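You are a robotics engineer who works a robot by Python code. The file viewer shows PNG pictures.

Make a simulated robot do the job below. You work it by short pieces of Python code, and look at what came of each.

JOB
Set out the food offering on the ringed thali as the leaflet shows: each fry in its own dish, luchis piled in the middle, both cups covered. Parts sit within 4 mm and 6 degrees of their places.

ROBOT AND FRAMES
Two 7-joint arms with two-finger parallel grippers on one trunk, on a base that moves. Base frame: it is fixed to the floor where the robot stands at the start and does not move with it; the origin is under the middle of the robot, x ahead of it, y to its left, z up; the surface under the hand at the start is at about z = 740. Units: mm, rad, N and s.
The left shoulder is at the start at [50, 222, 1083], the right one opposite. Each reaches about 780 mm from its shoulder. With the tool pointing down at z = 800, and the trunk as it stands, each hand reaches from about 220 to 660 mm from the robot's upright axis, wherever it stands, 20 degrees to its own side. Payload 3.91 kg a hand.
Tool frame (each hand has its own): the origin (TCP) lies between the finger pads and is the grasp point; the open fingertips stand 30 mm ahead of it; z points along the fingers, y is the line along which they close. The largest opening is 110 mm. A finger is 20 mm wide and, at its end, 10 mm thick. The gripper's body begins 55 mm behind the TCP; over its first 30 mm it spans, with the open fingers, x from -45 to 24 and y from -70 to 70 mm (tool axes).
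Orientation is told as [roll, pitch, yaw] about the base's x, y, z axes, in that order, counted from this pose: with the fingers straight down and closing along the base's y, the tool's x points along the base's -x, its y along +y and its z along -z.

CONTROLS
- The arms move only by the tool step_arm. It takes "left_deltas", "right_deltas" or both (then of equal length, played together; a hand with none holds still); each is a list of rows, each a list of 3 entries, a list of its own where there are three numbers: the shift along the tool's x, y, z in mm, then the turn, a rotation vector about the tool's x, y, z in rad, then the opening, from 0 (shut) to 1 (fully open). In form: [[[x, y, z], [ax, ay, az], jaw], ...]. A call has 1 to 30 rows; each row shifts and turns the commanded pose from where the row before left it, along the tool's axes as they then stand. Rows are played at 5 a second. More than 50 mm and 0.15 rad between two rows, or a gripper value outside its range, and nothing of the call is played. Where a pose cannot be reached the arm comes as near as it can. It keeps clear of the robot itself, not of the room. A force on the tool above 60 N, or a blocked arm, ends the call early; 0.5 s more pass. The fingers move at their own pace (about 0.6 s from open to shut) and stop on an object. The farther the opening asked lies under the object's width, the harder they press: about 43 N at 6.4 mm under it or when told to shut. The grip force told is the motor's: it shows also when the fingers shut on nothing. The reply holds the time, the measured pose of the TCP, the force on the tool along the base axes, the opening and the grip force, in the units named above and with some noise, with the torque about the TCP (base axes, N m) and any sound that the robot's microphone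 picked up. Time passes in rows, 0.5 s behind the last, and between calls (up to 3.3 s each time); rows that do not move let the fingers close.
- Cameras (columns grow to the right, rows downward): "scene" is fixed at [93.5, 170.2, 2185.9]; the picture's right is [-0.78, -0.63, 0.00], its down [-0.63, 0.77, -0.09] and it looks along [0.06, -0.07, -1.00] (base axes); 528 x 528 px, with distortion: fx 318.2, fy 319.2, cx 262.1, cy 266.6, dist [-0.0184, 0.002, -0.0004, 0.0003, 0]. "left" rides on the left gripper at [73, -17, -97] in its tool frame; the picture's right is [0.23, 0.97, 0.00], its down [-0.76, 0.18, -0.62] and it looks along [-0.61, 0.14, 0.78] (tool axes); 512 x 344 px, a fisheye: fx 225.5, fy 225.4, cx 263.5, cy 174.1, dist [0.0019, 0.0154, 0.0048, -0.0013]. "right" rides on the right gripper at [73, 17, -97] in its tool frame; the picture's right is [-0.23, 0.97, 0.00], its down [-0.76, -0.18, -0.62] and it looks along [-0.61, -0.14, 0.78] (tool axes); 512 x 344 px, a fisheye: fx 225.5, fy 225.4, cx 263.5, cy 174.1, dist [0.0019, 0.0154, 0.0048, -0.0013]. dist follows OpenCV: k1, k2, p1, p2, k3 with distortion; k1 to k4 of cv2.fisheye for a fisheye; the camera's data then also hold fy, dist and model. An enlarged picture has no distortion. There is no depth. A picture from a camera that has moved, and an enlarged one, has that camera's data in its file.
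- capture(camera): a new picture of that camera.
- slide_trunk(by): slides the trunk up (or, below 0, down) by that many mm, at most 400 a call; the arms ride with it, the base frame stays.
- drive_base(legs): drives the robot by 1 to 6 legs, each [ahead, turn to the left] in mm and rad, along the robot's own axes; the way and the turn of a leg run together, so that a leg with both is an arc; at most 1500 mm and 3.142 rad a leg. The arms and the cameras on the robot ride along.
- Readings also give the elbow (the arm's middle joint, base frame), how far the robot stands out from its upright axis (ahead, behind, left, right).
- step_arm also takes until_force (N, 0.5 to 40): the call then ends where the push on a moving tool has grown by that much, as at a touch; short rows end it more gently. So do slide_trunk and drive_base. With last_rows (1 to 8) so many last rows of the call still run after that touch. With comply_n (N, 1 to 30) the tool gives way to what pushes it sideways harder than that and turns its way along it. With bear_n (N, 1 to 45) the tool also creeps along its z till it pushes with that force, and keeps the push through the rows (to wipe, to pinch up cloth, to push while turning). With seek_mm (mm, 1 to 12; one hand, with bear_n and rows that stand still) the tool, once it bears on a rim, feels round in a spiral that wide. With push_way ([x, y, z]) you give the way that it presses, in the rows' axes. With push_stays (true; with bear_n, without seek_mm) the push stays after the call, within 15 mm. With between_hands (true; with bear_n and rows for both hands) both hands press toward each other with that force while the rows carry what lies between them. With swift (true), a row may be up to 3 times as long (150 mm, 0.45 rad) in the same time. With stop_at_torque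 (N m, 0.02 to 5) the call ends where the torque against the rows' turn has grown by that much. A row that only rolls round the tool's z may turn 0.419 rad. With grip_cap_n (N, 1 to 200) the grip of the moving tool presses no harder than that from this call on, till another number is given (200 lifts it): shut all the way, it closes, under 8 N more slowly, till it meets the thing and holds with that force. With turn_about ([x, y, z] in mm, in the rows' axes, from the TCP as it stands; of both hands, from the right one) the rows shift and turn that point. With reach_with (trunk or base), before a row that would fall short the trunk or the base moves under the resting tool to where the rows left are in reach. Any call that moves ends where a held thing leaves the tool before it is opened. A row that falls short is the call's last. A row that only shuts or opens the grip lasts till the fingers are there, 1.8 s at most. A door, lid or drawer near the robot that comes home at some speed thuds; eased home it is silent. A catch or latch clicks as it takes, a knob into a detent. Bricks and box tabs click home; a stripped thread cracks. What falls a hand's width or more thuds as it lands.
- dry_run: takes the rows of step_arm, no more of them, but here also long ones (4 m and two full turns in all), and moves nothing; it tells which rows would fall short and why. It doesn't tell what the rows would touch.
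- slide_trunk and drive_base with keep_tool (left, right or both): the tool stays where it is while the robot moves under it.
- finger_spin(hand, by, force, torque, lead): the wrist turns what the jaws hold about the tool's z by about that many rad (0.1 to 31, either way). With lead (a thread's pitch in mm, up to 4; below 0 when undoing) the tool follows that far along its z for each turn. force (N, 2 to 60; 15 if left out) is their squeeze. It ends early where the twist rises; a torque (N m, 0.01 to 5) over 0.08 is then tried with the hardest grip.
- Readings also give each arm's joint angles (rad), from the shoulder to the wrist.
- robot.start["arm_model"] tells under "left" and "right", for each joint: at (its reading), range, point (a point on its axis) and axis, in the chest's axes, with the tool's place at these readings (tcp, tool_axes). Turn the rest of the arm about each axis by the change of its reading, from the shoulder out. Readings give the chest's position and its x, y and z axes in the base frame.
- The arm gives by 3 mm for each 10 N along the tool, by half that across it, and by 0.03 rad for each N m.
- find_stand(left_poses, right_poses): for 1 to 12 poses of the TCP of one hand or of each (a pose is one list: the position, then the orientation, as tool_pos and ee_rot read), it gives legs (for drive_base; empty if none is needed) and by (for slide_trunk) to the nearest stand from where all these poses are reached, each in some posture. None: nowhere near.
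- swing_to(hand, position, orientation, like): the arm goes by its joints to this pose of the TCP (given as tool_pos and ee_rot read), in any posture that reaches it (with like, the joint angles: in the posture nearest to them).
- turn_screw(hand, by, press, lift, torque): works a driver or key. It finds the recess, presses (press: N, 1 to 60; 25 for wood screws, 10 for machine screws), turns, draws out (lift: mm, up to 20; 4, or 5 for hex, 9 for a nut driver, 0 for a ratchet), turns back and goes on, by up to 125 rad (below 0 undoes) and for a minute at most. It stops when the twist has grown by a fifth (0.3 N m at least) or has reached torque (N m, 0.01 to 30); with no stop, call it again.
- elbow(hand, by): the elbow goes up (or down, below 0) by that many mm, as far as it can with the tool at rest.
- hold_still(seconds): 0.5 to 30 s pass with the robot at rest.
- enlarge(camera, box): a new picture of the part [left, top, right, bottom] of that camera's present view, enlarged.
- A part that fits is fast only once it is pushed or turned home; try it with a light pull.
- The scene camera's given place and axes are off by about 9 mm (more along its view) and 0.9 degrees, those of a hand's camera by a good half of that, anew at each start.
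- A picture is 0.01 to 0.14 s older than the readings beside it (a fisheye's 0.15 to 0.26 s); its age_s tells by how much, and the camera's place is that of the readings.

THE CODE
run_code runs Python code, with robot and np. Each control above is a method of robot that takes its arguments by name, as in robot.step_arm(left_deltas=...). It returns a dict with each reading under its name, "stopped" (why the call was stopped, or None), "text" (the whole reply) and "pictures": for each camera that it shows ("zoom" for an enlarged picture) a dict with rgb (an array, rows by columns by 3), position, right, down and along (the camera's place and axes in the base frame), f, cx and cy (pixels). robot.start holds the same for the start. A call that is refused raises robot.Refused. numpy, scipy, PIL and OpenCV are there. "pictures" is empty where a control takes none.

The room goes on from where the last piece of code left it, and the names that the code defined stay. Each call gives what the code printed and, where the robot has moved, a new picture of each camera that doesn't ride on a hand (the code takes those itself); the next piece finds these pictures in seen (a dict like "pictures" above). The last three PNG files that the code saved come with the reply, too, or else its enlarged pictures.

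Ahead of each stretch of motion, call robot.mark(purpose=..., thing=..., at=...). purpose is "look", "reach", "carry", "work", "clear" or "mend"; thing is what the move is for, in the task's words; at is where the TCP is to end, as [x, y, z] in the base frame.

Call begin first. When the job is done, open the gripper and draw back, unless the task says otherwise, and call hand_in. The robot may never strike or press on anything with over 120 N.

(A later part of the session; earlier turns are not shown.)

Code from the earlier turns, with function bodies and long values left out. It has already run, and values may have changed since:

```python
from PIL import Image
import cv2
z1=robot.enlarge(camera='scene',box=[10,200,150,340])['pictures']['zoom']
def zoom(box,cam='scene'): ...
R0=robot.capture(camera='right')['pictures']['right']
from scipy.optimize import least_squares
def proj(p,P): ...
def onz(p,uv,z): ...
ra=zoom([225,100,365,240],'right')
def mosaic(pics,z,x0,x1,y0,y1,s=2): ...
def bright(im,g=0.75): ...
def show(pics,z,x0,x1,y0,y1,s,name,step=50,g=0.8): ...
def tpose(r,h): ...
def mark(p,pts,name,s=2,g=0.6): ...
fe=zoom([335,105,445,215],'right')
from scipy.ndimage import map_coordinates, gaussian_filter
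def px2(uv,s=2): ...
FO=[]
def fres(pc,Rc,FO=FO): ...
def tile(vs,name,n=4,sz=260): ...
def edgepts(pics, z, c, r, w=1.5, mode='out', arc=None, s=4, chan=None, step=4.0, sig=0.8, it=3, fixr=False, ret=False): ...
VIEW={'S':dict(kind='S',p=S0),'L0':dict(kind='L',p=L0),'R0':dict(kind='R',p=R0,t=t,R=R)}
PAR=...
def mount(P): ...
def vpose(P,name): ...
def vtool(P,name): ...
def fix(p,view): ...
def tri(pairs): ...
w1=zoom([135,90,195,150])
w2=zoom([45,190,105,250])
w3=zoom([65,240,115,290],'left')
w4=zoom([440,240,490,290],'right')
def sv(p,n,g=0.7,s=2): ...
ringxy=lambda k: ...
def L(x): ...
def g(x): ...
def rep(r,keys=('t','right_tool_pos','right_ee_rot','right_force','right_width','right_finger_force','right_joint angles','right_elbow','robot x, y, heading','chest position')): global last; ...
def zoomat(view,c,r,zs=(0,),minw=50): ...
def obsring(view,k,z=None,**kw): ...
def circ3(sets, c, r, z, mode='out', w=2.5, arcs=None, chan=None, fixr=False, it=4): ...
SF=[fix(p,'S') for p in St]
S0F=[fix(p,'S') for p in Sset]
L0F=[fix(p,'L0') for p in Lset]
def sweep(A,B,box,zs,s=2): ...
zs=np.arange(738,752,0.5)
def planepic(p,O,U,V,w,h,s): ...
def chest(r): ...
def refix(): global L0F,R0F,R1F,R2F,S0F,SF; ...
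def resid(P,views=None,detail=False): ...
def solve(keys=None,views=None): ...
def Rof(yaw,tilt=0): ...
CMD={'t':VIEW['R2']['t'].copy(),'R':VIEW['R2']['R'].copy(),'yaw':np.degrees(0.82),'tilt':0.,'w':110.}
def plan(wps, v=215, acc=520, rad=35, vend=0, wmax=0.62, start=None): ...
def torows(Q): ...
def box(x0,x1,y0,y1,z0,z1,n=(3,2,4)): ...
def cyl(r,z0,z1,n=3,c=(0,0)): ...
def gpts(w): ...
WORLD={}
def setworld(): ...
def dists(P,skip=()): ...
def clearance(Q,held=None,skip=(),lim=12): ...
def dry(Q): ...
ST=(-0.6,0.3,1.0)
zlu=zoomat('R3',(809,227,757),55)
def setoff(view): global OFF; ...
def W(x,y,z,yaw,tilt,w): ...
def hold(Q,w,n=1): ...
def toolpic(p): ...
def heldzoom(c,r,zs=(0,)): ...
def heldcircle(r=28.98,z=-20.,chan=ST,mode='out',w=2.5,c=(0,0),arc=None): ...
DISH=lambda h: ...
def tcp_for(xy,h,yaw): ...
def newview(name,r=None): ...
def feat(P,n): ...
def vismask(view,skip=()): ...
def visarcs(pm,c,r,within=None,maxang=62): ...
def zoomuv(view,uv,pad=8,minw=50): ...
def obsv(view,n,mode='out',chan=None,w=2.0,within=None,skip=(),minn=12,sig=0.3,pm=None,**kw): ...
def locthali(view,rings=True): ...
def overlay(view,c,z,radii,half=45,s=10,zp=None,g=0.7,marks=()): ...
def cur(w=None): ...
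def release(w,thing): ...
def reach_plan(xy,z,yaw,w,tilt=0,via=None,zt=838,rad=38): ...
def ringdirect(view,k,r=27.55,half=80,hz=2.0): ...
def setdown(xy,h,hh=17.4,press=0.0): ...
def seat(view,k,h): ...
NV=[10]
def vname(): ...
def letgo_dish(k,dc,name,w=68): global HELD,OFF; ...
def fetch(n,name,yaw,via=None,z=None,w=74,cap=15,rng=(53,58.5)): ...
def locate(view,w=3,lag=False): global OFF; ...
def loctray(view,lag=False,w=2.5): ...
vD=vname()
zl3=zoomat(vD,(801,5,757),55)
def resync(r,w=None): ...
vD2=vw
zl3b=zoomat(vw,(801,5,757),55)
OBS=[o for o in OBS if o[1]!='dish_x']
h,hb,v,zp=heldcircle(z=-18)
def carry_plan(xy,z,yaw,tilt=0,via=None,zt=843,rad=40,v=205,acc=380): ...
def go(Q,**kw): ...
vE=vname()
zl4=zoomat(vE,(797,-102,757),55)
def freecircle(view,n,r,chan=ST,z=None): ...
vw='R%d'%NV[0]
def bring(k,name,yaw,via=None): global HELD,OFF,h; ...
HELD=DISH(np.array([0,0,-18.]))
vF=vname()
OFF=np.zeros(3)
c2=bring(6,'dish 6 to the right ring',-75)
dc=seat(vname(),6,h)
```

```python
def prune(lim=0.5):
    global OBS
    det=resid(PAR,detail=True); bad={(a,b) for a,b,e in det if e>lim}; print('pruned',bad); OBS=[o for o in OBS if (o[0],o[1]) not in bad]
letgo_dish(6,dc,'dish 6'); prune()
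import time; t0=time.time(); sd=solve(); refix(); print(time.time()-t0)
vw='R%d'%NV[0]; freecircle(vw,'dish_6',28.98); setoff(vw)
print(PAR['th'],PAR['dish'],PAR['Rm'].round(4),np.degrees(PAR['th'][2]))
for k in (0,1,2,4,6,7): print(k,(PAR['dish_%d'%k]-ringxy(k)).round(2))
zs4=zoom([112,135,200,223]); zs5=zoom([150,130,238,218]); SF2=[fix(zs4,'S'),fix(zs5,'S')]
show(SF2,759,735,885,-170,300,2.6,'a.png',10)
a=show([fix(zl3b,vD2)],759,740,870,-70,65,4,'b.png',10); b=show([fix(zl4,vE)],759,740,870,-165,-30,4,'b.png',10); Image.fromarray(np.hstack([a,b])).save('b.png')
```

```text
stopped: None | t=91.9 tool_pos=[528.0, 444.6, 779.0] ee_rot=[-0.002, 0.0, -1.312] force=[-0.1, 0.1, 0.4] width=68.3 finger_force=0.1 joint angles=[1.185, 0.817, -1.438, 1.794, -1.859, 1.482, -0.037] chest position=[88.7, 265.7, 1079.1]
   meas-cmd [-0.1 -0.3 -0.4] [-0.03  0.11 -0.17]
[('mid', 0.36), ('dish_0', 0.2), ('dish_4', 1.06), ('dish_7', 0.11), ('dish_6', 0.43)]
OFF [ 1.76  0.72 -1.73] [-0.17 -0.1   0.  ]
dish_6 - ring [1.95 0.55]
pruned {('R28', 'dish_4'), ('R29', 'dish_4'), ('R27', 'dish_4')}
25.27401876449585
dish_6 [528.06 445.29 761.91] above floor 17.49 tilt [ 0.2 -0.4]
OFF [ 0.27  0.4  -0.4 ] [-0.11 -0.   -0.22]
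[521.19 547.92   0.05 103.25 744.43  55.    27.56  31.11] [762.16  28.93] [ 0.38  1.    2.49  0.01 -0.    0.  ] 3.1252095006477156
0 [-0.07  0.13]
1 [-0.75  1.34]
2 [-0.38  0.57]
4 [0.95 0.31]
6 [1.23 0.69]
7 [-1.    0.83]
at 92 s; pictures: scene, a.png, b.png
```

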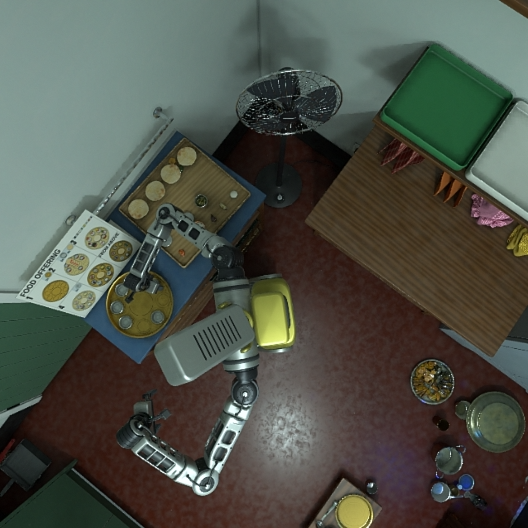

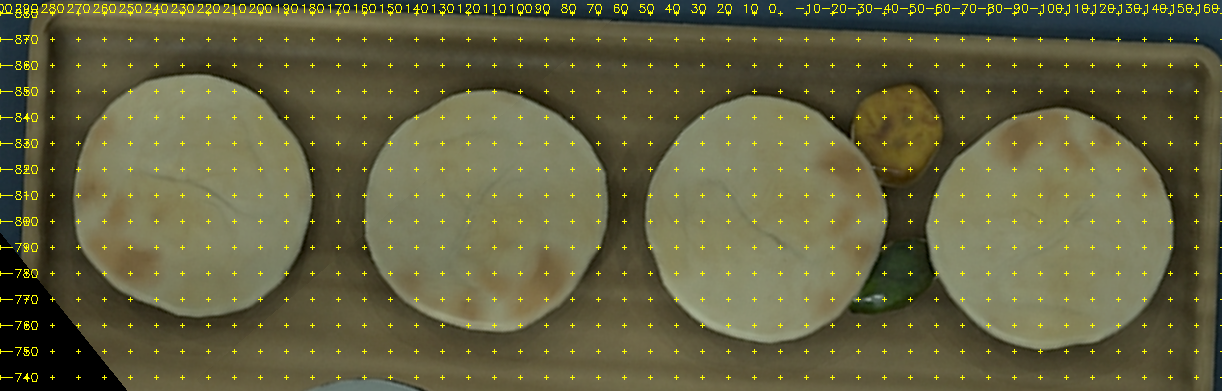

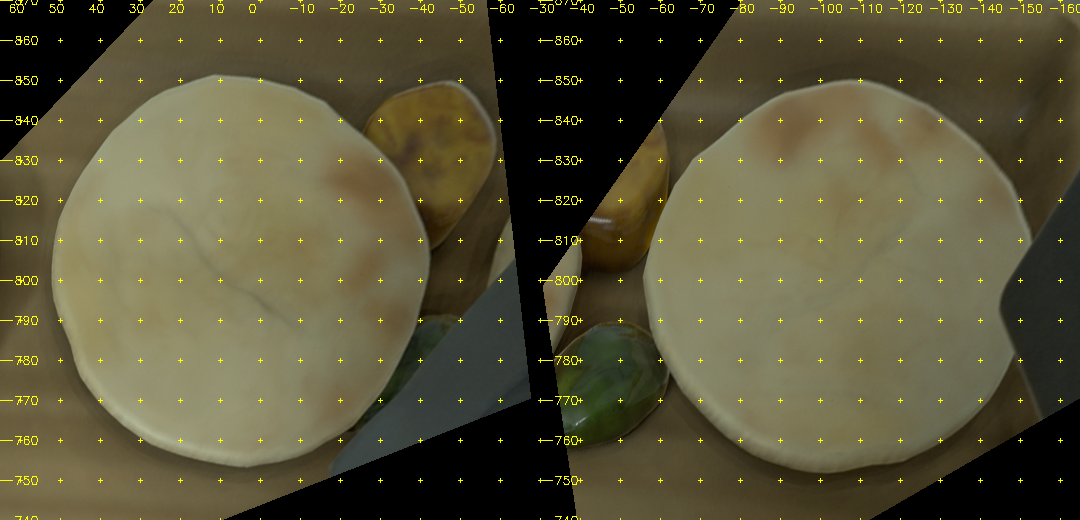

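```python
print(PAR['pad'],fres(*mount(PAR),[(r_,Q_*np.array([PAR['pad'][0]/10,PAR['pad'][1]/55,1]),d_) for r_,Q_,d_ in FO]).round(2))
print('tray floor',sweep(S0F,[fix(ra,'R0')],(540,640,-72,-15),zs),sweep(S0F,L0F,(490,600,160,220),zs))
LU_={}; vs=[]
for n,c,pics in (('lu1',(809,227),[fix(zlu,'R3')]),('lu3',(800,6),[fix(zl3b,vD2)]),('lu3',(800,6),[fix(zl3,vD)]),('lu4',(796,-103),[fix(zl4,vE)])):
    q,e,v=circ3([SF2,pics],c,46.5,762,w=3.5,arcs=[None,[(-100,100)]] if n!='lu4' else [None,[(-50,100)]]); print(n,q,e); vs+=v
    q,e,v=circ3([SF2,pics],c,46.5,762,w=3.5,arcs=[None,[(100,230)]]); print(n,'near',q,e)
tile(vs,'a.png',4,280)
def polar(pics,c,z,r0=0,r1=52):
    A=np.radians(np.arange(0,360,1.)); rr=np.arange(r0,r1,0.25); m=r1+2; s_=4
    im=mosaic(pics,z,c[0]-m,c[0]+m,c[1]-m,c[1]+m,s_).astype(float)
    return np.stack([map_coordinates(im[...,k],[(m-np.outer(np.cos(A),rr))*s_,(m-np.outer(np.sin(A),rr))*s_],order=1) for k in range(3)],-1),rr
Ps={}
for n,c in (('lu1',(809,227)),('lu2',(803,114)),('lu3',(800,6)),('lu4',(796,-103))):
    q,P,v=edgepts(SF,762,c,46.5,w=3,it=1); LU_[n]=q[:2]; print(n,q)
    p_,rr=polar(SF,q[:2],762,20,44); g_=(p_[...,0]-p_[...,1])/p_.sum(2); Ps[n]=g_-g_.mean()
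LYAW={}
for n in Ps:
    cc=[np.sum(Ps[n]*np.roll(Ps['lu1'],k,0)) for k in range(360)]; LYAW[n]=int(np.argmax(cc)); print(n,LYAW[n])
```

```text
[ 9.72 55.46] [ 0.11  0.01 -0.07 -0.01  0.01 -0.05 -0.   -0.05 -0.06  0.07  0.08  0.01  0.1   0.   -0.03 -0.    0.    0.01 -0.17 -0.06 -0.03 -0.15 -0.05 -0.07
 -0.07  0.18  0.32 -0.26 -0.03  0.14]
tray floor (np.float64(744.5), np.float64(0.98)) (np.float64(745.0), np.float64(0.98))
lu1 [807.74 226.34 764.3   45.91] 0.47004482878202586
lu1 near [807.65 226.43 763.6   46.25] 0.46279066511840905
lu3 [798.73   6.13 762.33  46.19] 0.3957697313907771
lu3 near [800.31   5.57 758.93  46.34] 0.3264566039599821
lu3 [798.82   6.13 762.1   46.18] 0.4214151347226258
lu3 near [800.48   5.58 758.68  46.31] 0.3185991257151095
lu4 [ 794.37 -103.49  763.57   46.04] 0.34056537364211154
lu4 near [ 795.66 -103.86  761.05   46.13] 0.45610480996569197
lu1 [808.33 226.44  46.11  55.  ]
lu2 [802.32 113.54  46.11  53.  ]
lu3 [798.99   5.97  46.19  53.  ]
lu4 [ 795.29 -103.9    46.04   56.  ]
lu1 0
lu2 83
lu3 165
lu4 241
at 92 s; pictures: a.png
```

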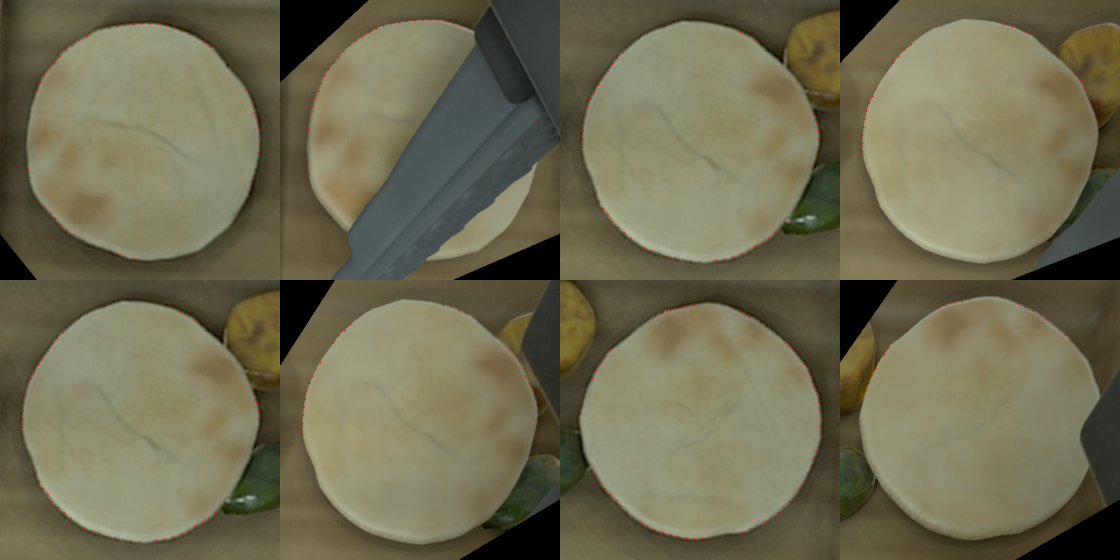

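```python
Lc=robot.capture(camera='left')['pictures']['left']; sv(Lc,'a.png',0.6)
zs6=zoom([118,250,178,310]); f=fix(zs6,'S'); tt,RR=vtool(PAR,'R%d'%NV[0])
P=np.vstack([box(-45,24,-70,70,-85,-55,(2,2,2)),box(-24,24,-52,52,-101,-101,(2,2,1)),[[73,17,-97]]]); mark(f,tt+P@RR.T,'b.png')
zs7=zoom([105,375,175,445]); f=fix(zs7,'S'); tl,Rl=tpose(last,'left'); mark(f,tl+P@Rl.T,'c.png')
```

```text
at 92 s; pictures: a.png, b.png, c.png
```

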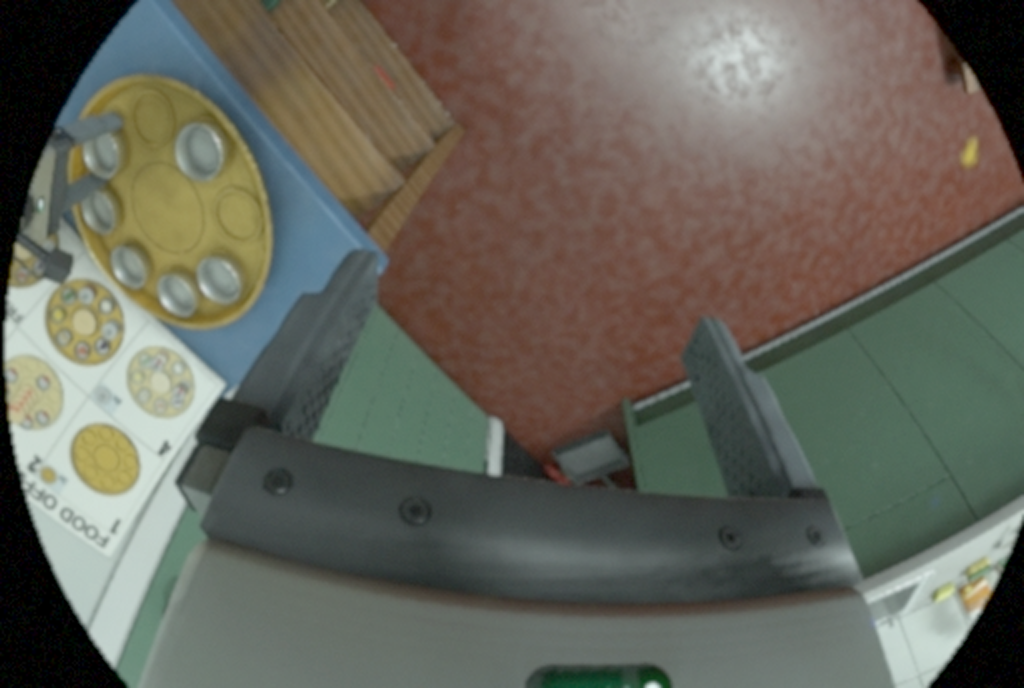

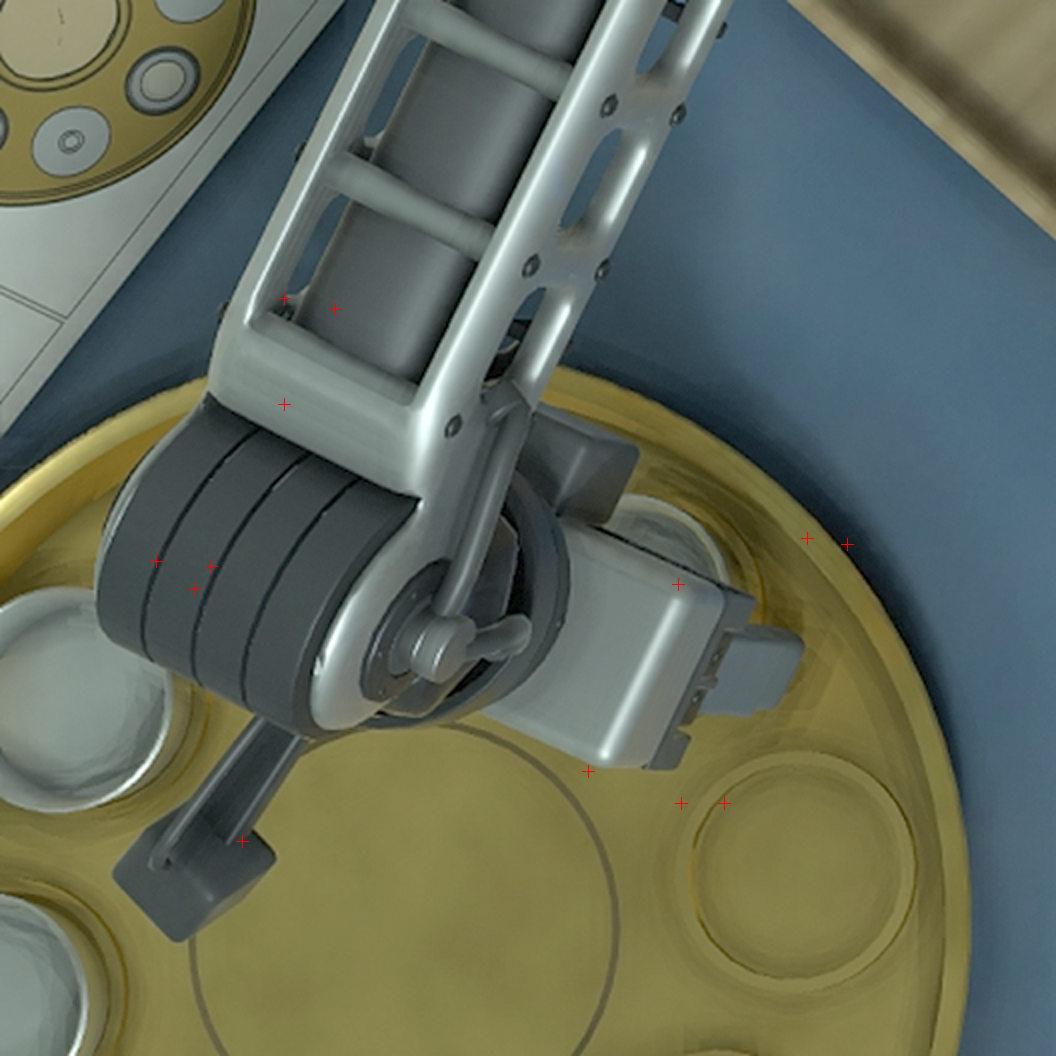

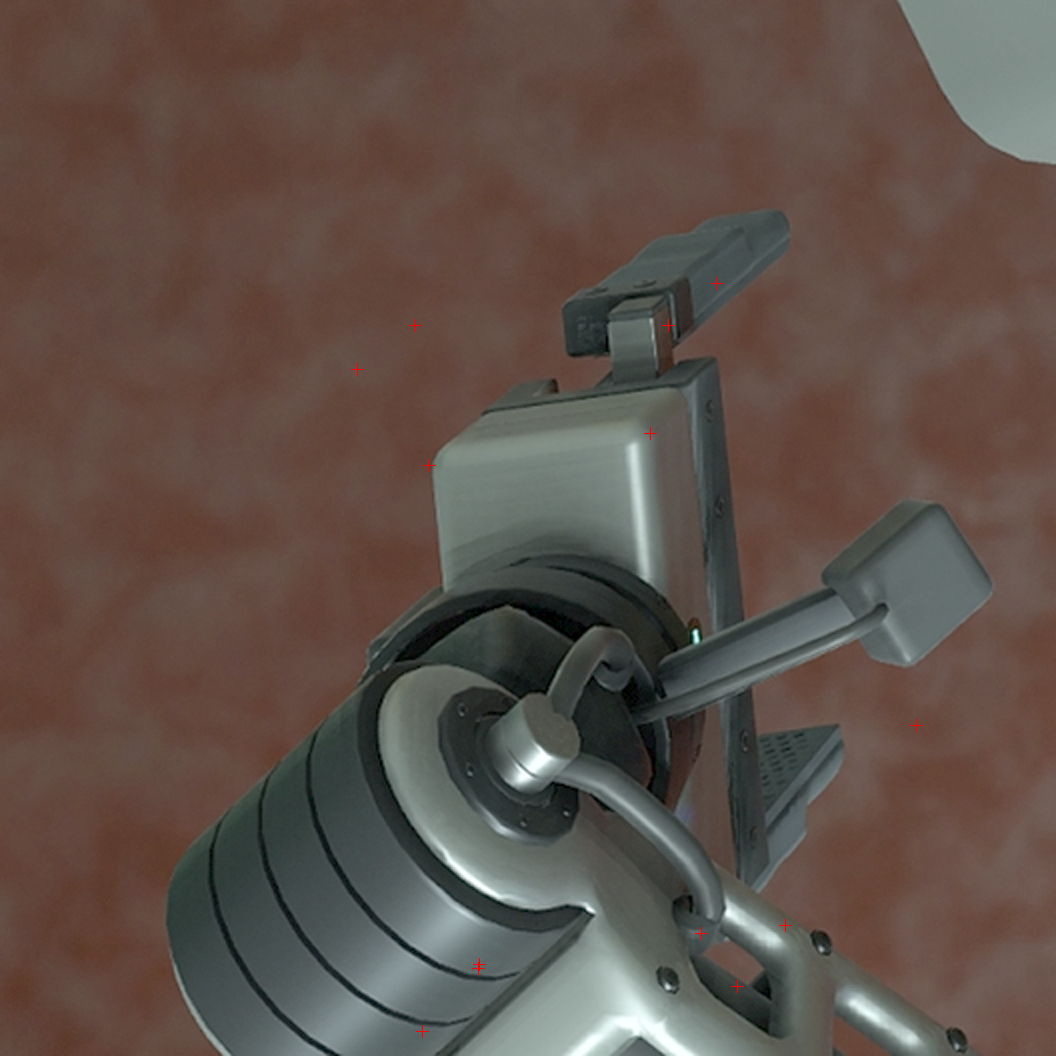

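```python
BODY=np.vstack([box(-24,24,-71,71,-74,-42,(3,9,3)),box(-25,25,-53,53,-102,-74,(4,7,3)),box(-46,-24,-21,21,-98,-55,(2,3,4)),cyl(33,-150,-101,8),cyl(46,-225,-156,8),box(62,98,0,38,-124,-84,(3,3,3)),box(30,70,5,20,-140,-105,(3,2,3))])
FL=PAR['th'][4]; print(FL)
for n in LU_: WORLD[n]=(*LU_[n],47.3,764.5)
WORLD['yellow']=(833.5,-45,18.5,757.5); WORLD['green']=(778,-42,17,757.5)
for n in list(WORLD):
    if n.startswith('dish_'): WORLD[n]=(*PAR[n],29,762.5)
for n in ('cupS','cupC'): WORLD[n]=(*PAR[n][:2],29,782)
print(WORLD)
def tcpat(c,off,yaw,tilt): return np.asarray(c,float)-Rof(yaw,tilt)@np.asarray(off,float)
def far_reach(c,off,yaw,tilt,w,up=21,via=None,xin=728,zt=840,stop=None):
    g=tcpat(c,off,yaw,tilt); c0=cur()
    wp=[(c0[0],c0[1],max(zt,c0[2]+28),c0[3],c0[4],c0[5])]+(via or [])+[(xin,g[1]+12,g[2]+up+6,yaw,tilt,w),(g[0],g[1],g[2]+up,yaw,tilt,w)]
    if stop is None: wp+=[(g[0],g[1],g[2],yaw,tilt,w)]
    return plan(wp,rad=[30]+[60]*(len(wp)-4)+[40,7],acc=450) if stop is None else plan(wp,rad=[30]+[60]*(len(wp)-3)+[40],acc=450),g
OFF=np.zeros(3)
for yaw,tilt in ((-45,15),(-45,20),(-38,20)):
    Q,g=far_reach(np.r_[LU_['lu1'],761],(0,0,19.8),yaw,tilt,108,via=[(625,320,842,-60,8,90)],stop=True,up=23)
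    Q2=np.vstack([Q,np.r_[g,yaw,tilt,108]]); print(yaw,tilt,g.round(1),len(Q),clearance(Q2),dry(Q2))
```

```text
744.4253673593747
{'cupS': (np.float64(600.1320604068679), np.float64(18.897877904646716), 29, 782), 'cupC': (np.float64(529.0913426800283), np.float64(119.21398045354947), 29, 782), 'lid1': (np.float64(618.9572700410769), np.float64(257.63172270117127), 29.5, 753), 'lid1k': (np.float64(618.9572700410769), np.float64(257.63172270117127), 8.5, 774), 'lid2': (np.float64(604.1678728925543), np.float64(118.70143875504321), 29.5, 753), 'lid2k': (np.float64(604.1678728925543), np.float64(118.70143875504321), 8.5, 774), 'lu1': (np.float64(808.3276584259456), np.float64(226.437460837827), 47.3, 764.5), 'lu2': (np.float64(802.3176701271516), np.float64(113.5416636209901), 47.3, 764.5), 'lu3': (np.float64(798.9935863150333), np.float64(5.97185016656305), 47.3, 764.5), 'lu4': (np.float64(795.2887765808363), np.float64(-103.89956513063103), 47.3, 764.5), 'white': (511, -101, 17, 755), 'beige': (513, -27, 22, 757), 'purple': (513, 46, 19, 757), 'orange': (521, 255, 18, 758), 'yellow': (833.5, -45, 18.5, 757.5), 'green': (778, -42, 17, 757.5), 'dish_1': (np.float64(589.353070130318), np.float64(626.1445018295052), 29, 762.5), 'dish_2': (np.float64(515.1784941018129), np.float64(651.5868139139644), 29, 762.5), 'dish_0': (np.float64(624.21073253374), np.float64(553.6887559780907), 29, 762.5), 'dish_4': (np.float64(419.03901063082736), np.float64(542.6077888531642), 29, 762.5), 'dish_7': (np.float64(597.0642874616557), np.float64(479.8377474627791), 29, 762.5), 'dish_6': (np.float64(528.0470137265303), np.float64(445.51722238862334), 29, 762.5)}
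-45 15 [804.7 230.1 780.1] 13 {'lu1': (6.7, 13), 'dish_7': (3.2, 0), 'dish_6': (4.9, 0), 'trayrim': (6.1, 13), 'rail': (9.5, 12), 'leaflet': (3.9, 13), 'floor': (4.6, 13)} every row is in reach
-45 20 [803.5 231.2 779.6] 13 {'lu1': (6.7, 13), 'dish_7': (3.2, 0), 'dish_6': (4.9, 0), 'trayrim': (5.6, 13), 'rail': (14.9, 12), 'leaflet': (0.0, 13), 'floor': (4.0, 13)} every row is in reach
-38 20 [803.  230.6 779.6] 14 {'lu1': (6.7, 14), 'dish_7': (3.2, 0), 'dish_6': (4.9, 0), 'trayrim': (2.3, 14), 'rail': (19.6, 13), 'leaflet': (13.4, 14), 'floor': (4.0, 14)} every row is in reach
at 92 s; pictures: scene
```

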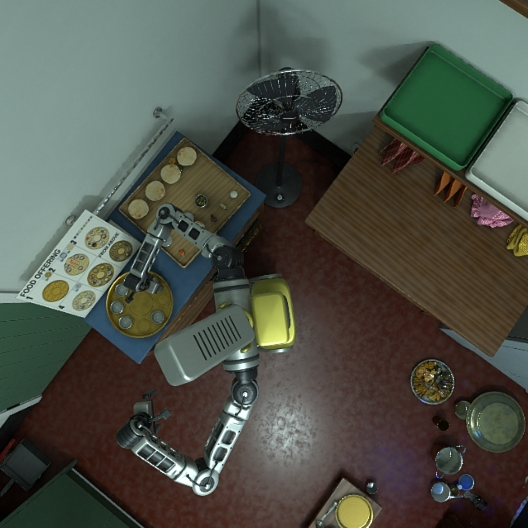

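```python
print('rail end',tri([(fix(w1,'S'),[(330,243)]),(fix(w3,'L0'),[(187,208)])]))
LB=tri([(fix(z1,'S'),[(497,165)]),(fix(fe,'R0'),px2([(938,610)]))])[0]; LT=tri([(fix(w2,'S'),[(885-528,172)]),(fix(w4,'R0'),[(833-512,382)])])[0]; print(LB,LT)
LL=onz(fix(z1,'S'),[(284,441)],LB[2])[0]; LU=(LB-LL)/np.linalg.norm(LB-LL); LV=LT-LB; LV-=LU*(LV@LU); LV/=np.linalg.norm(LV)
# rail near the leaflet, from the scene at the measured height
print('rail',onz(fix(w2,'S'),[(985-528,190),(1050-528,110)],926),onz(fix(w1,'S'),[(120,515),(320,250)],926))
a=show(SF2,758,780,890,220,310,6,'a.png',10); b=show([fix(p,'R3') for p in VIEW['R3']['z']+[VIEW['R3']['p']]],758,780,890,220,310,6,'a.png',10); c=show(SF2,758,780,890,-175,-85,6,'a.png',10)
Image.fromarray(np.hstack([a,b,c])).save('a.png')
```

```text
rail end (array([ 871.25, -164.8 ,  923.97]), [0.5, 0.5])
[697.18 339.48 742.91] [ 845.9   345.38 1002.75]
rail [[852.35 333.46 926.  ]
 [853.97 285.3  926.  ]] [[ 860.53    1.84  926.  ]
 [ 871.81 -158.26  926.  ]]
at 92 s; pictures: a.png
```

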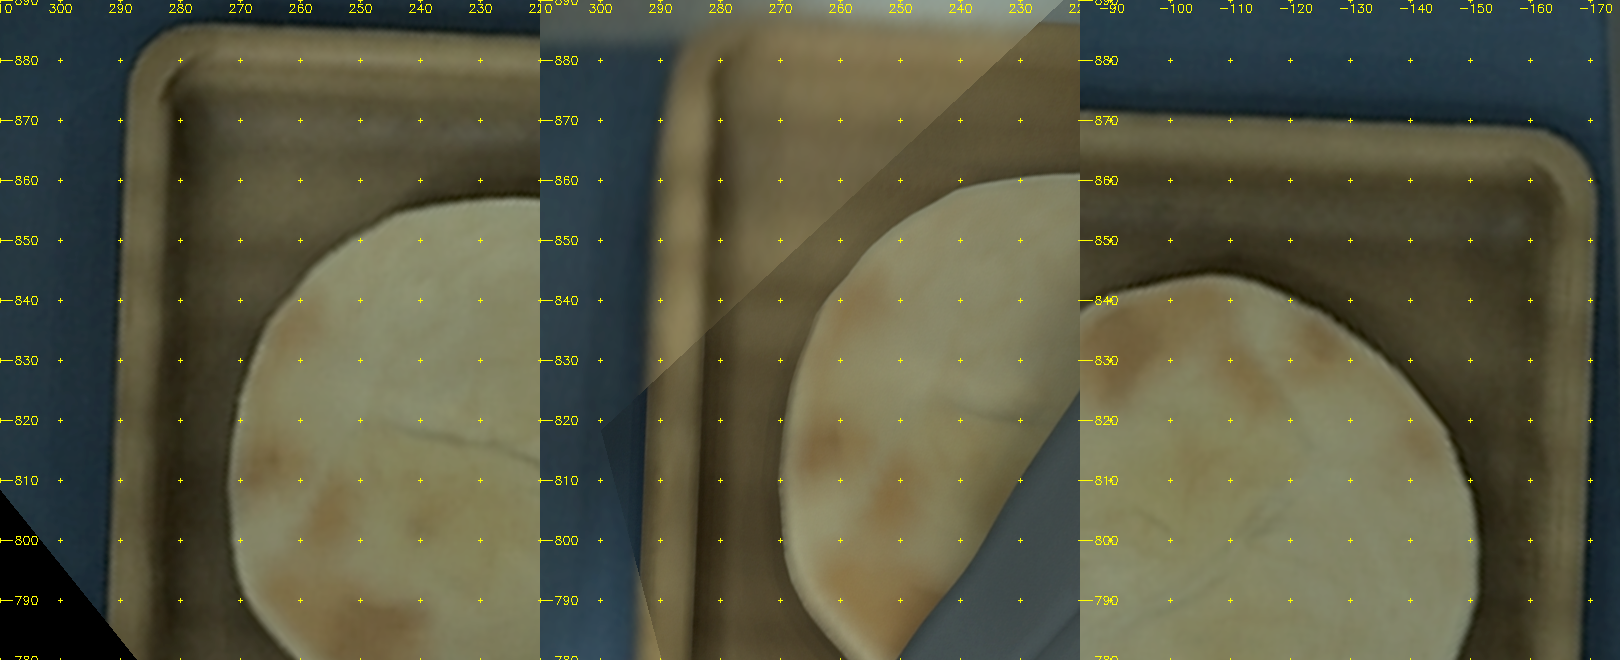

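```python
TRAY=np.array([[877.5,281.3],[861,-163.5],[459,-149],[475,296.]])
_d=dists
def dists(P,skip=()):
    o=_d(P,skip); o['rail']=np.min(np.hypot(P[:,0]-(870.5-0.042*(P[:,1]+165)),P[:,2]-925))-9; o['floor']=P[:,2].min()-744.7; return o
def score(n,yaw,tilt,w,up=20,skip=()):
    g=tcpat(np.r_[LU_[n],761],(0,0,19.8),yaw,tilt); G=np.vstack([gpts(w),BODY])@Rof(yaw,tilt).T; best={}
    for dz in (0,10,up):
        for k,d in dists(g+[0,0,dz]+G,(n,)+tuple(skip)).items(): best[k]=min(best.get(k,1e9),d)
    best.pop('floor'); s_=min(d/(2.5 if k in('rail','leaflet','wall') else 1) for k,d in best.items())
    return s_,{k:round(d,1) for k,d in best.items() if d<25}
for n,skip in (('lu1',()),('lu2',('lu1',)),('lu3',('lu1','lu2')),('lu4',('lu1','lu2','lu3'))):
    res=[(score(n,y,t_,103,skip=skip),y,t_) for y in range(-90,-9,4) for t_ in (8,12,16,20)]
    res.sort(key=lambda r:-r[0][0]); print(n)
    for r_ in res[:5]: print('  ',r_[1:],round(r_[0][0],1),{k:float(v) for k,v in r_[0][1].items()})
```

```text
lu1
   (-42, 12) 4.4 {'lu2': 17.5, 'trayrim': 4.4, 'rail': 12.7, 'leaflet': 10.9}
   (-42, 8) 4.1 {'lu2': 18.0, 'trayrim': 4.1, 'rail': 11.1, 'leaflet': 14.5}
   (-46, 8) 3.7 {'lu2': 21.8, 'trayrim': 6.5, 'rail': 10.9, 'leaflet': 9.3}
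   (-42, 16) 3.0 {'lu2': 17.0, 'trayrim': 4.6, 'rail': 16.3, 'leaflet': 7.6}
   (-38, 20) 2.7 {'lu2': 13.2, 'trayrim': 2.7, 'rail': 23.8, 'leaflet': 13.0}
lu2
   (-42, 20) 11.8 {'lu3': 13.0, 'trayrim': 19.6}
   (-46, 20) 10.7 {'lu3': 16.8, 'trayrim': 17.0}
   (-38, 16) 9.8 {'lu3': 9.8, 'trayrim': 22.8}
   (-50, 20) 9.6 {'lu3': 20.8, 'trayrim': 14.7, 'rail': 24.1}
   (-42, 16) 9.6 {'lu3': 13.4, 'trayrim': 19.9, 'rail': 24.0}
lu3
   (-66, 20) 7.4 {'green': 8.8, 'trayrim': 7.4, 'rail': 21.2}
   (-66, 16) 7.3 {'green': 9.2, 'trayrim': 7.6, 'rail': 18.3}
   (-70, 16) 6.6 {'green': 12.7, 'trayrim': 6.6, 'rail': 17.0}
   (-70, 20) 6.4 {'green': 12.4, 'trayrim': 6.4, 'rail': 19.5}
   (-66, 12) 6.4 {'green': 9.7, 'trayrim': 7.8, 'rail': 15.9}
lu4
   (-66, 8) 7.7 {'yellow': 10.5, 'trayrim': 7.7, 'rail': 19.5}
   (-66, 12) 7.4 {'yellow': 10.5, 'trayrim': 7.4, 'rail': 21.8}
   (-66, 16) 7.2 {'yellow': 10.2, 'trayrim': 7.2, 'rail': 24.5}
   (-66, 20) 7.0 {'yellow': 9.9, 'trayrim': 7.0}
   (-70, 8) 6.6 {'yellow': 14.7, 'trayrim': 6.6, 'rail': 19.0}
at 92 s; pictures: none, as the robot has not moved
```

```python
def far_reach(c,off,yaw,tilt,w,up=21,via=None,xin=715,zt=838,dy=0):
    g=tcpat(c,off,yaw,tilt); c0=cur()
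    wp=[(c0[0],c0[1],max(zt,c0[2]+28),c0[3],c0[4],c0[5])]+(via or [])+[(xin,g[1]+dy,g[2]+up+6,yaw,tilt,w),(g[0],g[1],g[2]+up,yaw,tilt,w)]
    Q=plan(wp,rad=[30]+[60]*(len(wp)-3)+[40],acc=400); return hold(Q,w,4),g
yaw,tilt=-42,12
Q,g=far_reach(np.r_[LU_['lu1'],761],(0,0,19.8),yaw,tilt,103,via=[(615,310,838,-58,6,90)],up=21.5)
print(len(Q),clearance(Q),dry(Q))
robot.mark(purpose='reach',thing='luchi 1',at=[float(v) for v in g])
r=go(Q)
vw=vname(); vs=loctray(vw); sv(VIEW[vw]['p'],'a.png')
def luchi_seen(view,n,z=761.3):
    c=np.r_[LU_[n],z]; pm=vismask(view,skip=(n,)); arcs,uv=visarcs(pm,c,46.2); f=fix(zoomuv(view,uv,pad=14),view)
    q,P,v=edgepts([f],z,c[:2],46.2,w=4,arc=arcs,it=1)
    return q,P,v
q,P,v=luchi_seen(vw,'lu1'); print(q,q[:2]-LU_['lu1']); Image.fromarray(v).save('b.png')
```

```text
18 {'lu1': (6.5, 12), 'dish_7': (3.2, 0), 'dish_6': (4.9, 0), 'rail': (11.4, 17), 'leaflet': (19.5, 17), 'floor': (7.9, 0)} every row is in reach
stopped: None | t=95.6 tool_pos=[803.1, 229.4, 800.0] ee_rot=[0.002, -0.206, -0.739] force=[-0.6, 0.2, -1.7] width=102.5 finger_force=0.0 joint angles=[1.251, 1.175, -1.433, 1.178, -1.836, 1.381, -1.541] chest position=[88.5, 266.2, 1081.0]
   meas-cmd [-2.2  0.2 -1.9] [ 0.22  0.07 -0.32]
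[]
OFF [-0.73  0.2  -0.84] [ 0.17 -0.   -0.34]
[810.16 225.15  47.07  52.  ] [ 1.83 -1.29]
at 96 s; pictures: scene, a.png, b.png
```

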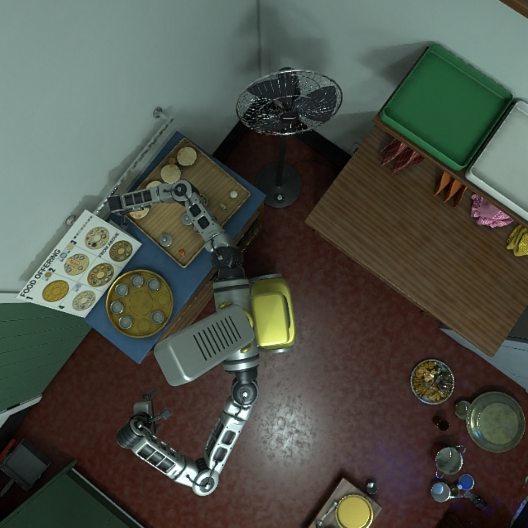

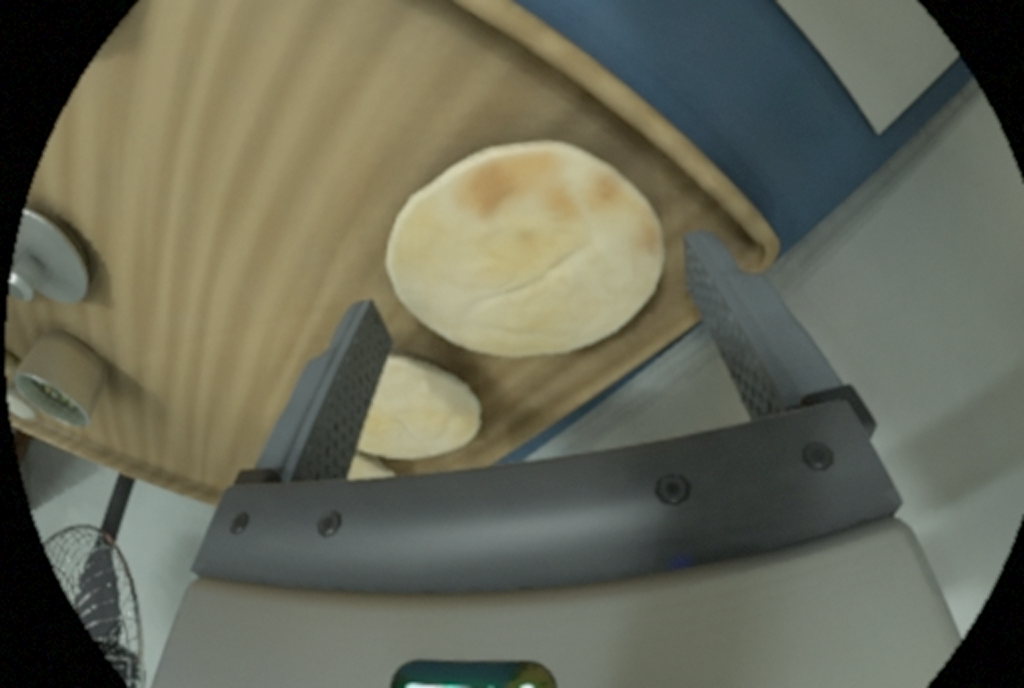

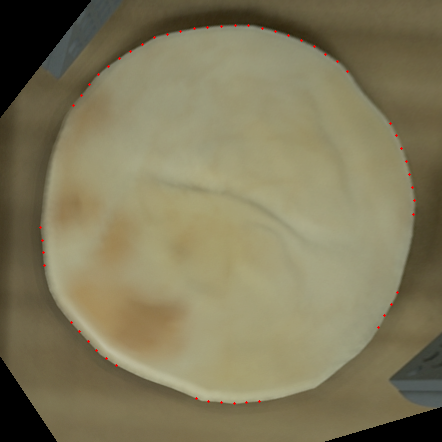

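```python
OFF=np.array([-1.2,0.2,-1.2]); vL1=vw
g=tcpat((808.6,226.3,761.2),(0,0,19.8),yaw,tilt)
Q=plan([W(*g,yaw,tilt,103)],v=60,acc=200); Q=hold(hold(Q,103),0)
r=go(Q,grip_cap_n=18); del WORLD['lu1']
def levelpic(p,tilt):
    # picture in a level frame riding with the tool: origin TCP, x ahead, y left, z up
    pc,Rc=mount(PAR); M=Rof(0,tilt); q=dict(p); q['position']=M@pc; q['right'],q['down'],q['along']=(M@Rc).T; return q
def heldluchi(tilt,z=None):
    c=Rof(0,tilt)@[0,0,19.8]; c[2]+=1.5
    a=np.arange(0,6.28,0.4); uv=proj(levelpic(R0,tilt),np.c_[c[0]+54*np.cos(a),c[1]+54*np.sin(a),np.full(len(a),c[2])])
    zp=zoom([int(b) for b in np.r_[uv.min(0),uv.max(0)+1]],'right'); f=levelpic(zp,tilt)
    im=mosaic([f],c[2],c[0]-56,c[0]+56,-56,56,6); return zp,c,im
zp,c,im=heldluchi(tilt); Image.fromarray(bright(im)).save('a.png'); sv(zp,'b.png')
```

```text
stopped: None | t=97.8 tool_pos=[805.5, 229.6, 781.0] ee_rot=[-0.001, -0.209, -0.731] force=[0.0, -0.2, -0.6] width=91.6 finger_force=15.4 joint angles=[1.215, 1.152, -1.44, 1.141, -1.834, 1.333, -1.553] chest position=[88.5, 266.2, 1081.0]
   meas-cmd [-1.2  0.7 -0.8] [-0.02  0.06  0.1 ]
at 98 s; pictures: scene, a.png, b.png
```

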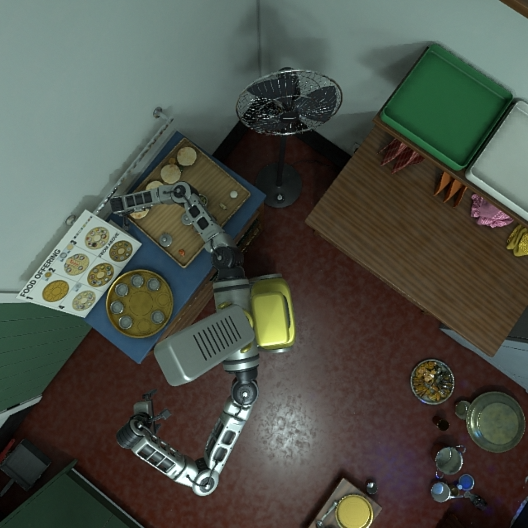

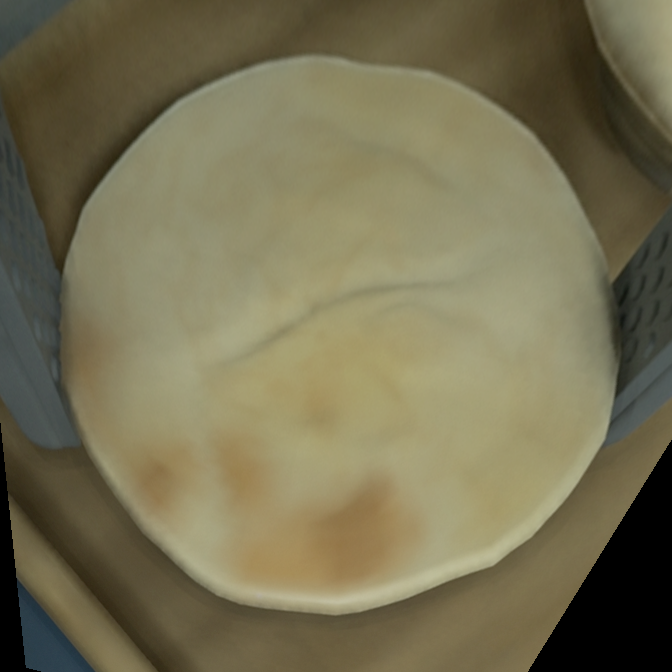

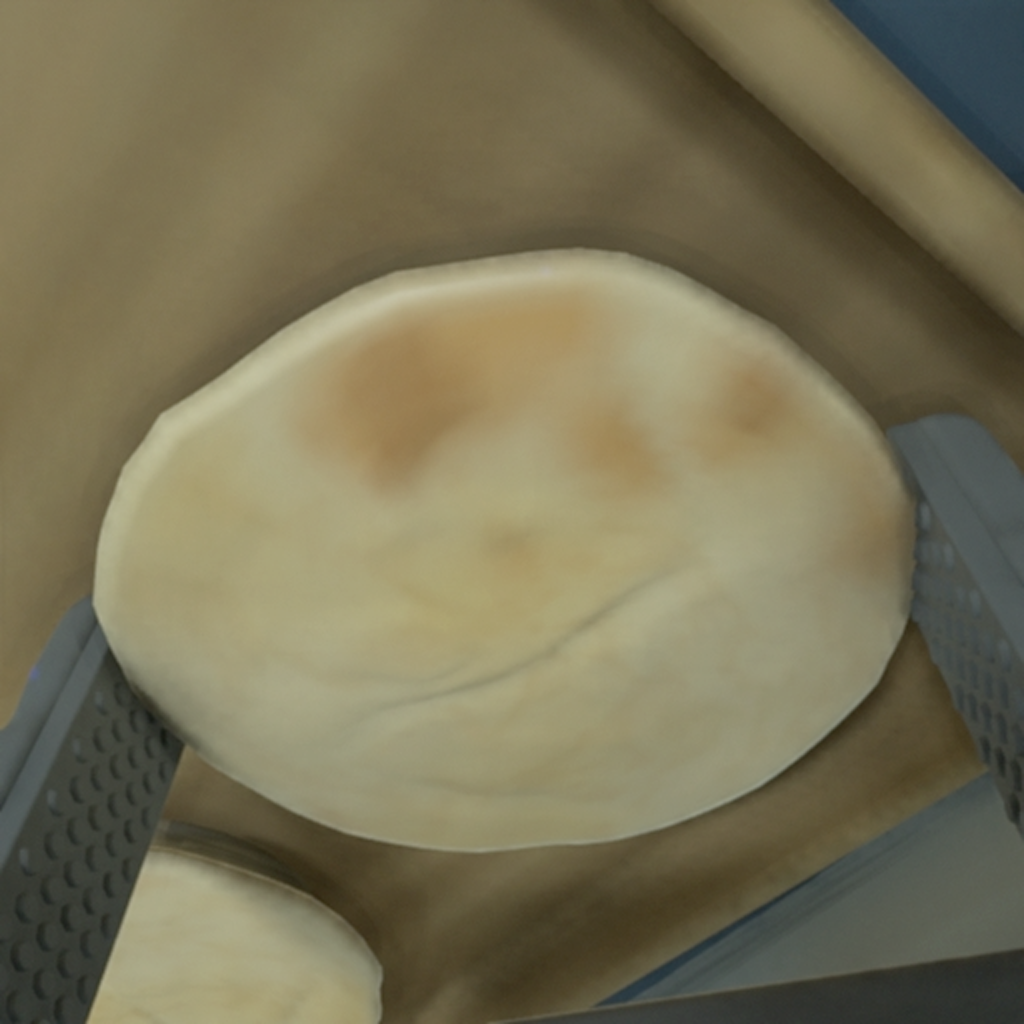

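```python
def outline(im,c,r,w,s,x1,y1,chan=(0.33,0.33,0.33),pol=-1,sig=1.2,step=3):
    # closed outline by dynamic programming over the radial gradient
    g=gaussian_filter(im.astype(float)@np.array(chan),sig); A=np.radians(np.arange(0,360,step)); rr=r+np.arange(-w,w,0.15)
    X=c[0]+np.outer(np.cos(A),rr); Y=c[1]+np.outer(np.sin(A),rr)
    pr=map_coordinates(g,[(x1-X)*s,(y1-Y)*s],order=1,mode='nearest'); gr=np.gradient(pr,axis=1); sc=np.abs(gr) if pol==0 else pol*gr
    sc=np.sqrt(np.maximum(sc,0)/sc.max()); n=len(rr); S2=np.vstack([sc,sc,sc]); pen=0.012*np.abs(np.arange(n)[:,None]-np.arange(n))**1.3
    C=S2[0].copy(); B=[]
    for i in range(1,len(S2)):
        M=C[None,:]-pen; B.append(M.argmax(1)); C=M.max(1)+S2[i]
    j=[int(C.argmax())]
    for b in B[::-1]: j.append(int(b[j[-1]]))
    j=np.array(j[::-1])[len(A):2*len(A)]; i=np.arange(len(A)); return np.c_[X[i,j],Y[i,j]]
def lsqcirc(P):
    q=least_squares(lambda q:np.hypot(P[:,0]-q[0],P[:,1]-q[1])-q[2],[*P.mean(0),46]); return q.x
def drawpts(im,P,s,x1,y1):
    v=bright(im).copy()
    for a in P: cv2.circle(v,(int(round((y1-a[1])*s)),int(round((x1-a[0])*s))),1,(255,0,0),-1)
    return v
def inhand(tilt):
    zp,c,im=heldluchi(tilt); P=outline(im,c[:2],46.2,4.5,6,c[0]+56,56,chan=(0.5,0.5,0)); q=lsqcirc(P); print('luchi in hand',q.round(2),'nominal',c.round(1))
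    return np.r_[q[:2],c[2]],drawpts(im,P,6,c[0]+56,56)
hl,v=inhand(tilt); Image.fromarray(v).save('a.png')
def LUCHI(hl,tilt):
    P=np.vstack([cyl(47,hl[2]-4,hl[2]+1,2,hl[:2]),cyl(36,hl[2]-18,hl[2]-18,1,hl[:2])]); return P@Rof(0,tilt)
HELD=LUCHI(hl,tilt); ZPICK=CMD['t'][2]+OFF[2]
def far_carry(xy,z,yaw,tilt,via=None,zt=836,up=19,xout=722):
    c=cur(); wp=[(c[0],c[1],c[2]+up,c[3],c[4],0),(xout,c[1],c[2]+up+9,c[3],c[4],0)]+(via or [])+[(xy[0],xy[1],max(zt,z+32),yaw,tilt,0),(xy[0],xy[1],z,yaw,tilt,0)]
    return hold(plan(wp,rad=[8,45]+[60]*(len(wp)-4)+[24],v=205,acc=380),0,4)
OFF=np.zeros(3); tg=tcp_for(PAR['th'][:2],hl,yaw)
Q=far_carry(tg,ZPICK+11,yaw,tilt,via=[(630,300,836,yaw,tilt,0)]); print(len(Q),clearance(Q,HELD),dry(Q))
```

```text
luchi in hand [ 4.49 -0.18 46.45] nominal [  4.1   0.  -17.9]
21 {'rail': (15.6, 1), 'leaflet': (11.9, 0), 'floor': (4.4, 0)} every row is in reach
at 98 s; pictures: scene, a.png
```

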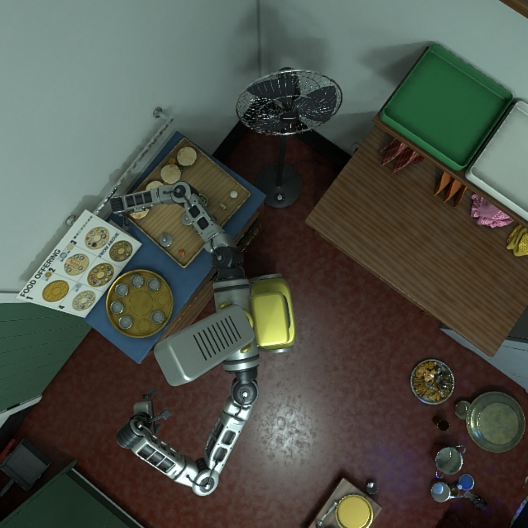

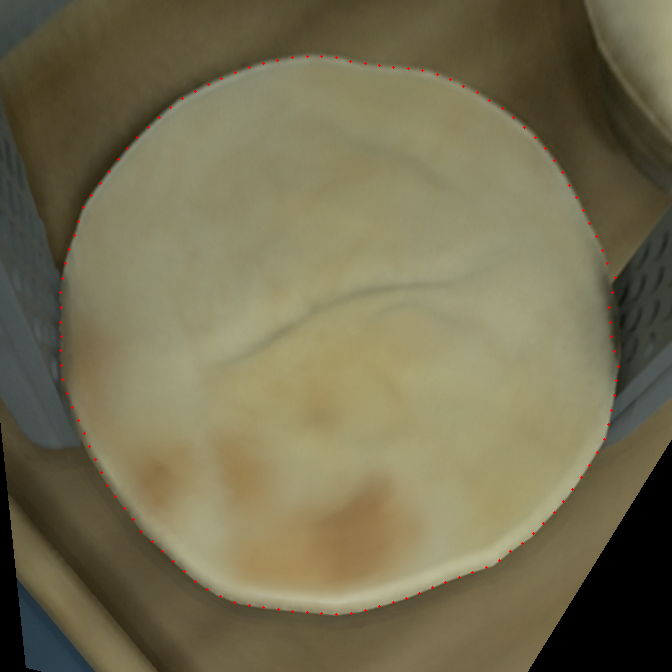

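```python
robot.mark(purpose='carry',thing='luchi 1 to the middle of the thali',at=[float(tg[0]),float(tg[1]),float(ZPICK)])
r=go(Q); assert r['stopped'] is None
def locate(view,w=3,lag=False,mid=True):
    global OFF,OBS
    newview(view)
    if lag: VIEW[view]['sig']=np.r_[0.8,0.8,3,[.0012]*3]
    pm=vismask(view); vs=[obsv(view,'mid','valley',w=w,it=4,sig=0.2,pm=pm)] if mid else []
    for n in list(PAR):
        if n.startswith('dish_') and np.hypot(*(PAR[n]-CMD['t'][:2]))<170: vs.append(obsv(view,n,chan=ST,w=w,it=4,minn=30))
    solve(['v_'+view],[view]); bad={b for a,b,e in resid(PAR,[view],True) if e>0.55}
    if bad: OBS=[o for o in OBS if not(o[0]==view and o[1] in bad)]; solve(['v_'+view],[view]); print('dropped',bad)
    print([d[1:] for d in resid(PAR,[view],True)]); setoff(view)
    if lag: OFF[2]=0.2
    return [v for v in vs if v is not None]
vw=vname(); vs=locate(vw); hl2,v=inhand(tilt); tile(vs[:5]+[v],'a.png',3,340); sv(VIEW[vw]['p'],'b.png')
```

```text
stopped: None | t=102.1 tool_pos=[518.8, 551.6, 790.6] ee_rot=[0.001, -0.206, -0.734] force=[0.3, -0.3, -0.2] width=91.6 finger_force=15.7 joint angles=[1.285, 0.36, -1.482, 1.342, -1.948, 1.669, -0.611] chest position=[88.5, 266.2, 1081.5]
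   meas-cmd [ 0.8  0.5 -1. ] [ 0.17  0.11 -0.04]
[('mid', 0.36), ('dish_1', 0.14), ('dish_2', 0.16), ('dish_0', 0.12), ('dish_4', 0.19), ('dish_7', 0.15), ('dish_6', 0.14)]
OFF [ 0.82  0.15 -0.93] [ 0.01 -0.04  0.03]
luchi in hand [ 4.39 -0.06 46.46] nominal [  4.1   0.  -17.9]
at 102 s; pictures: scene, a.png, b.png
```

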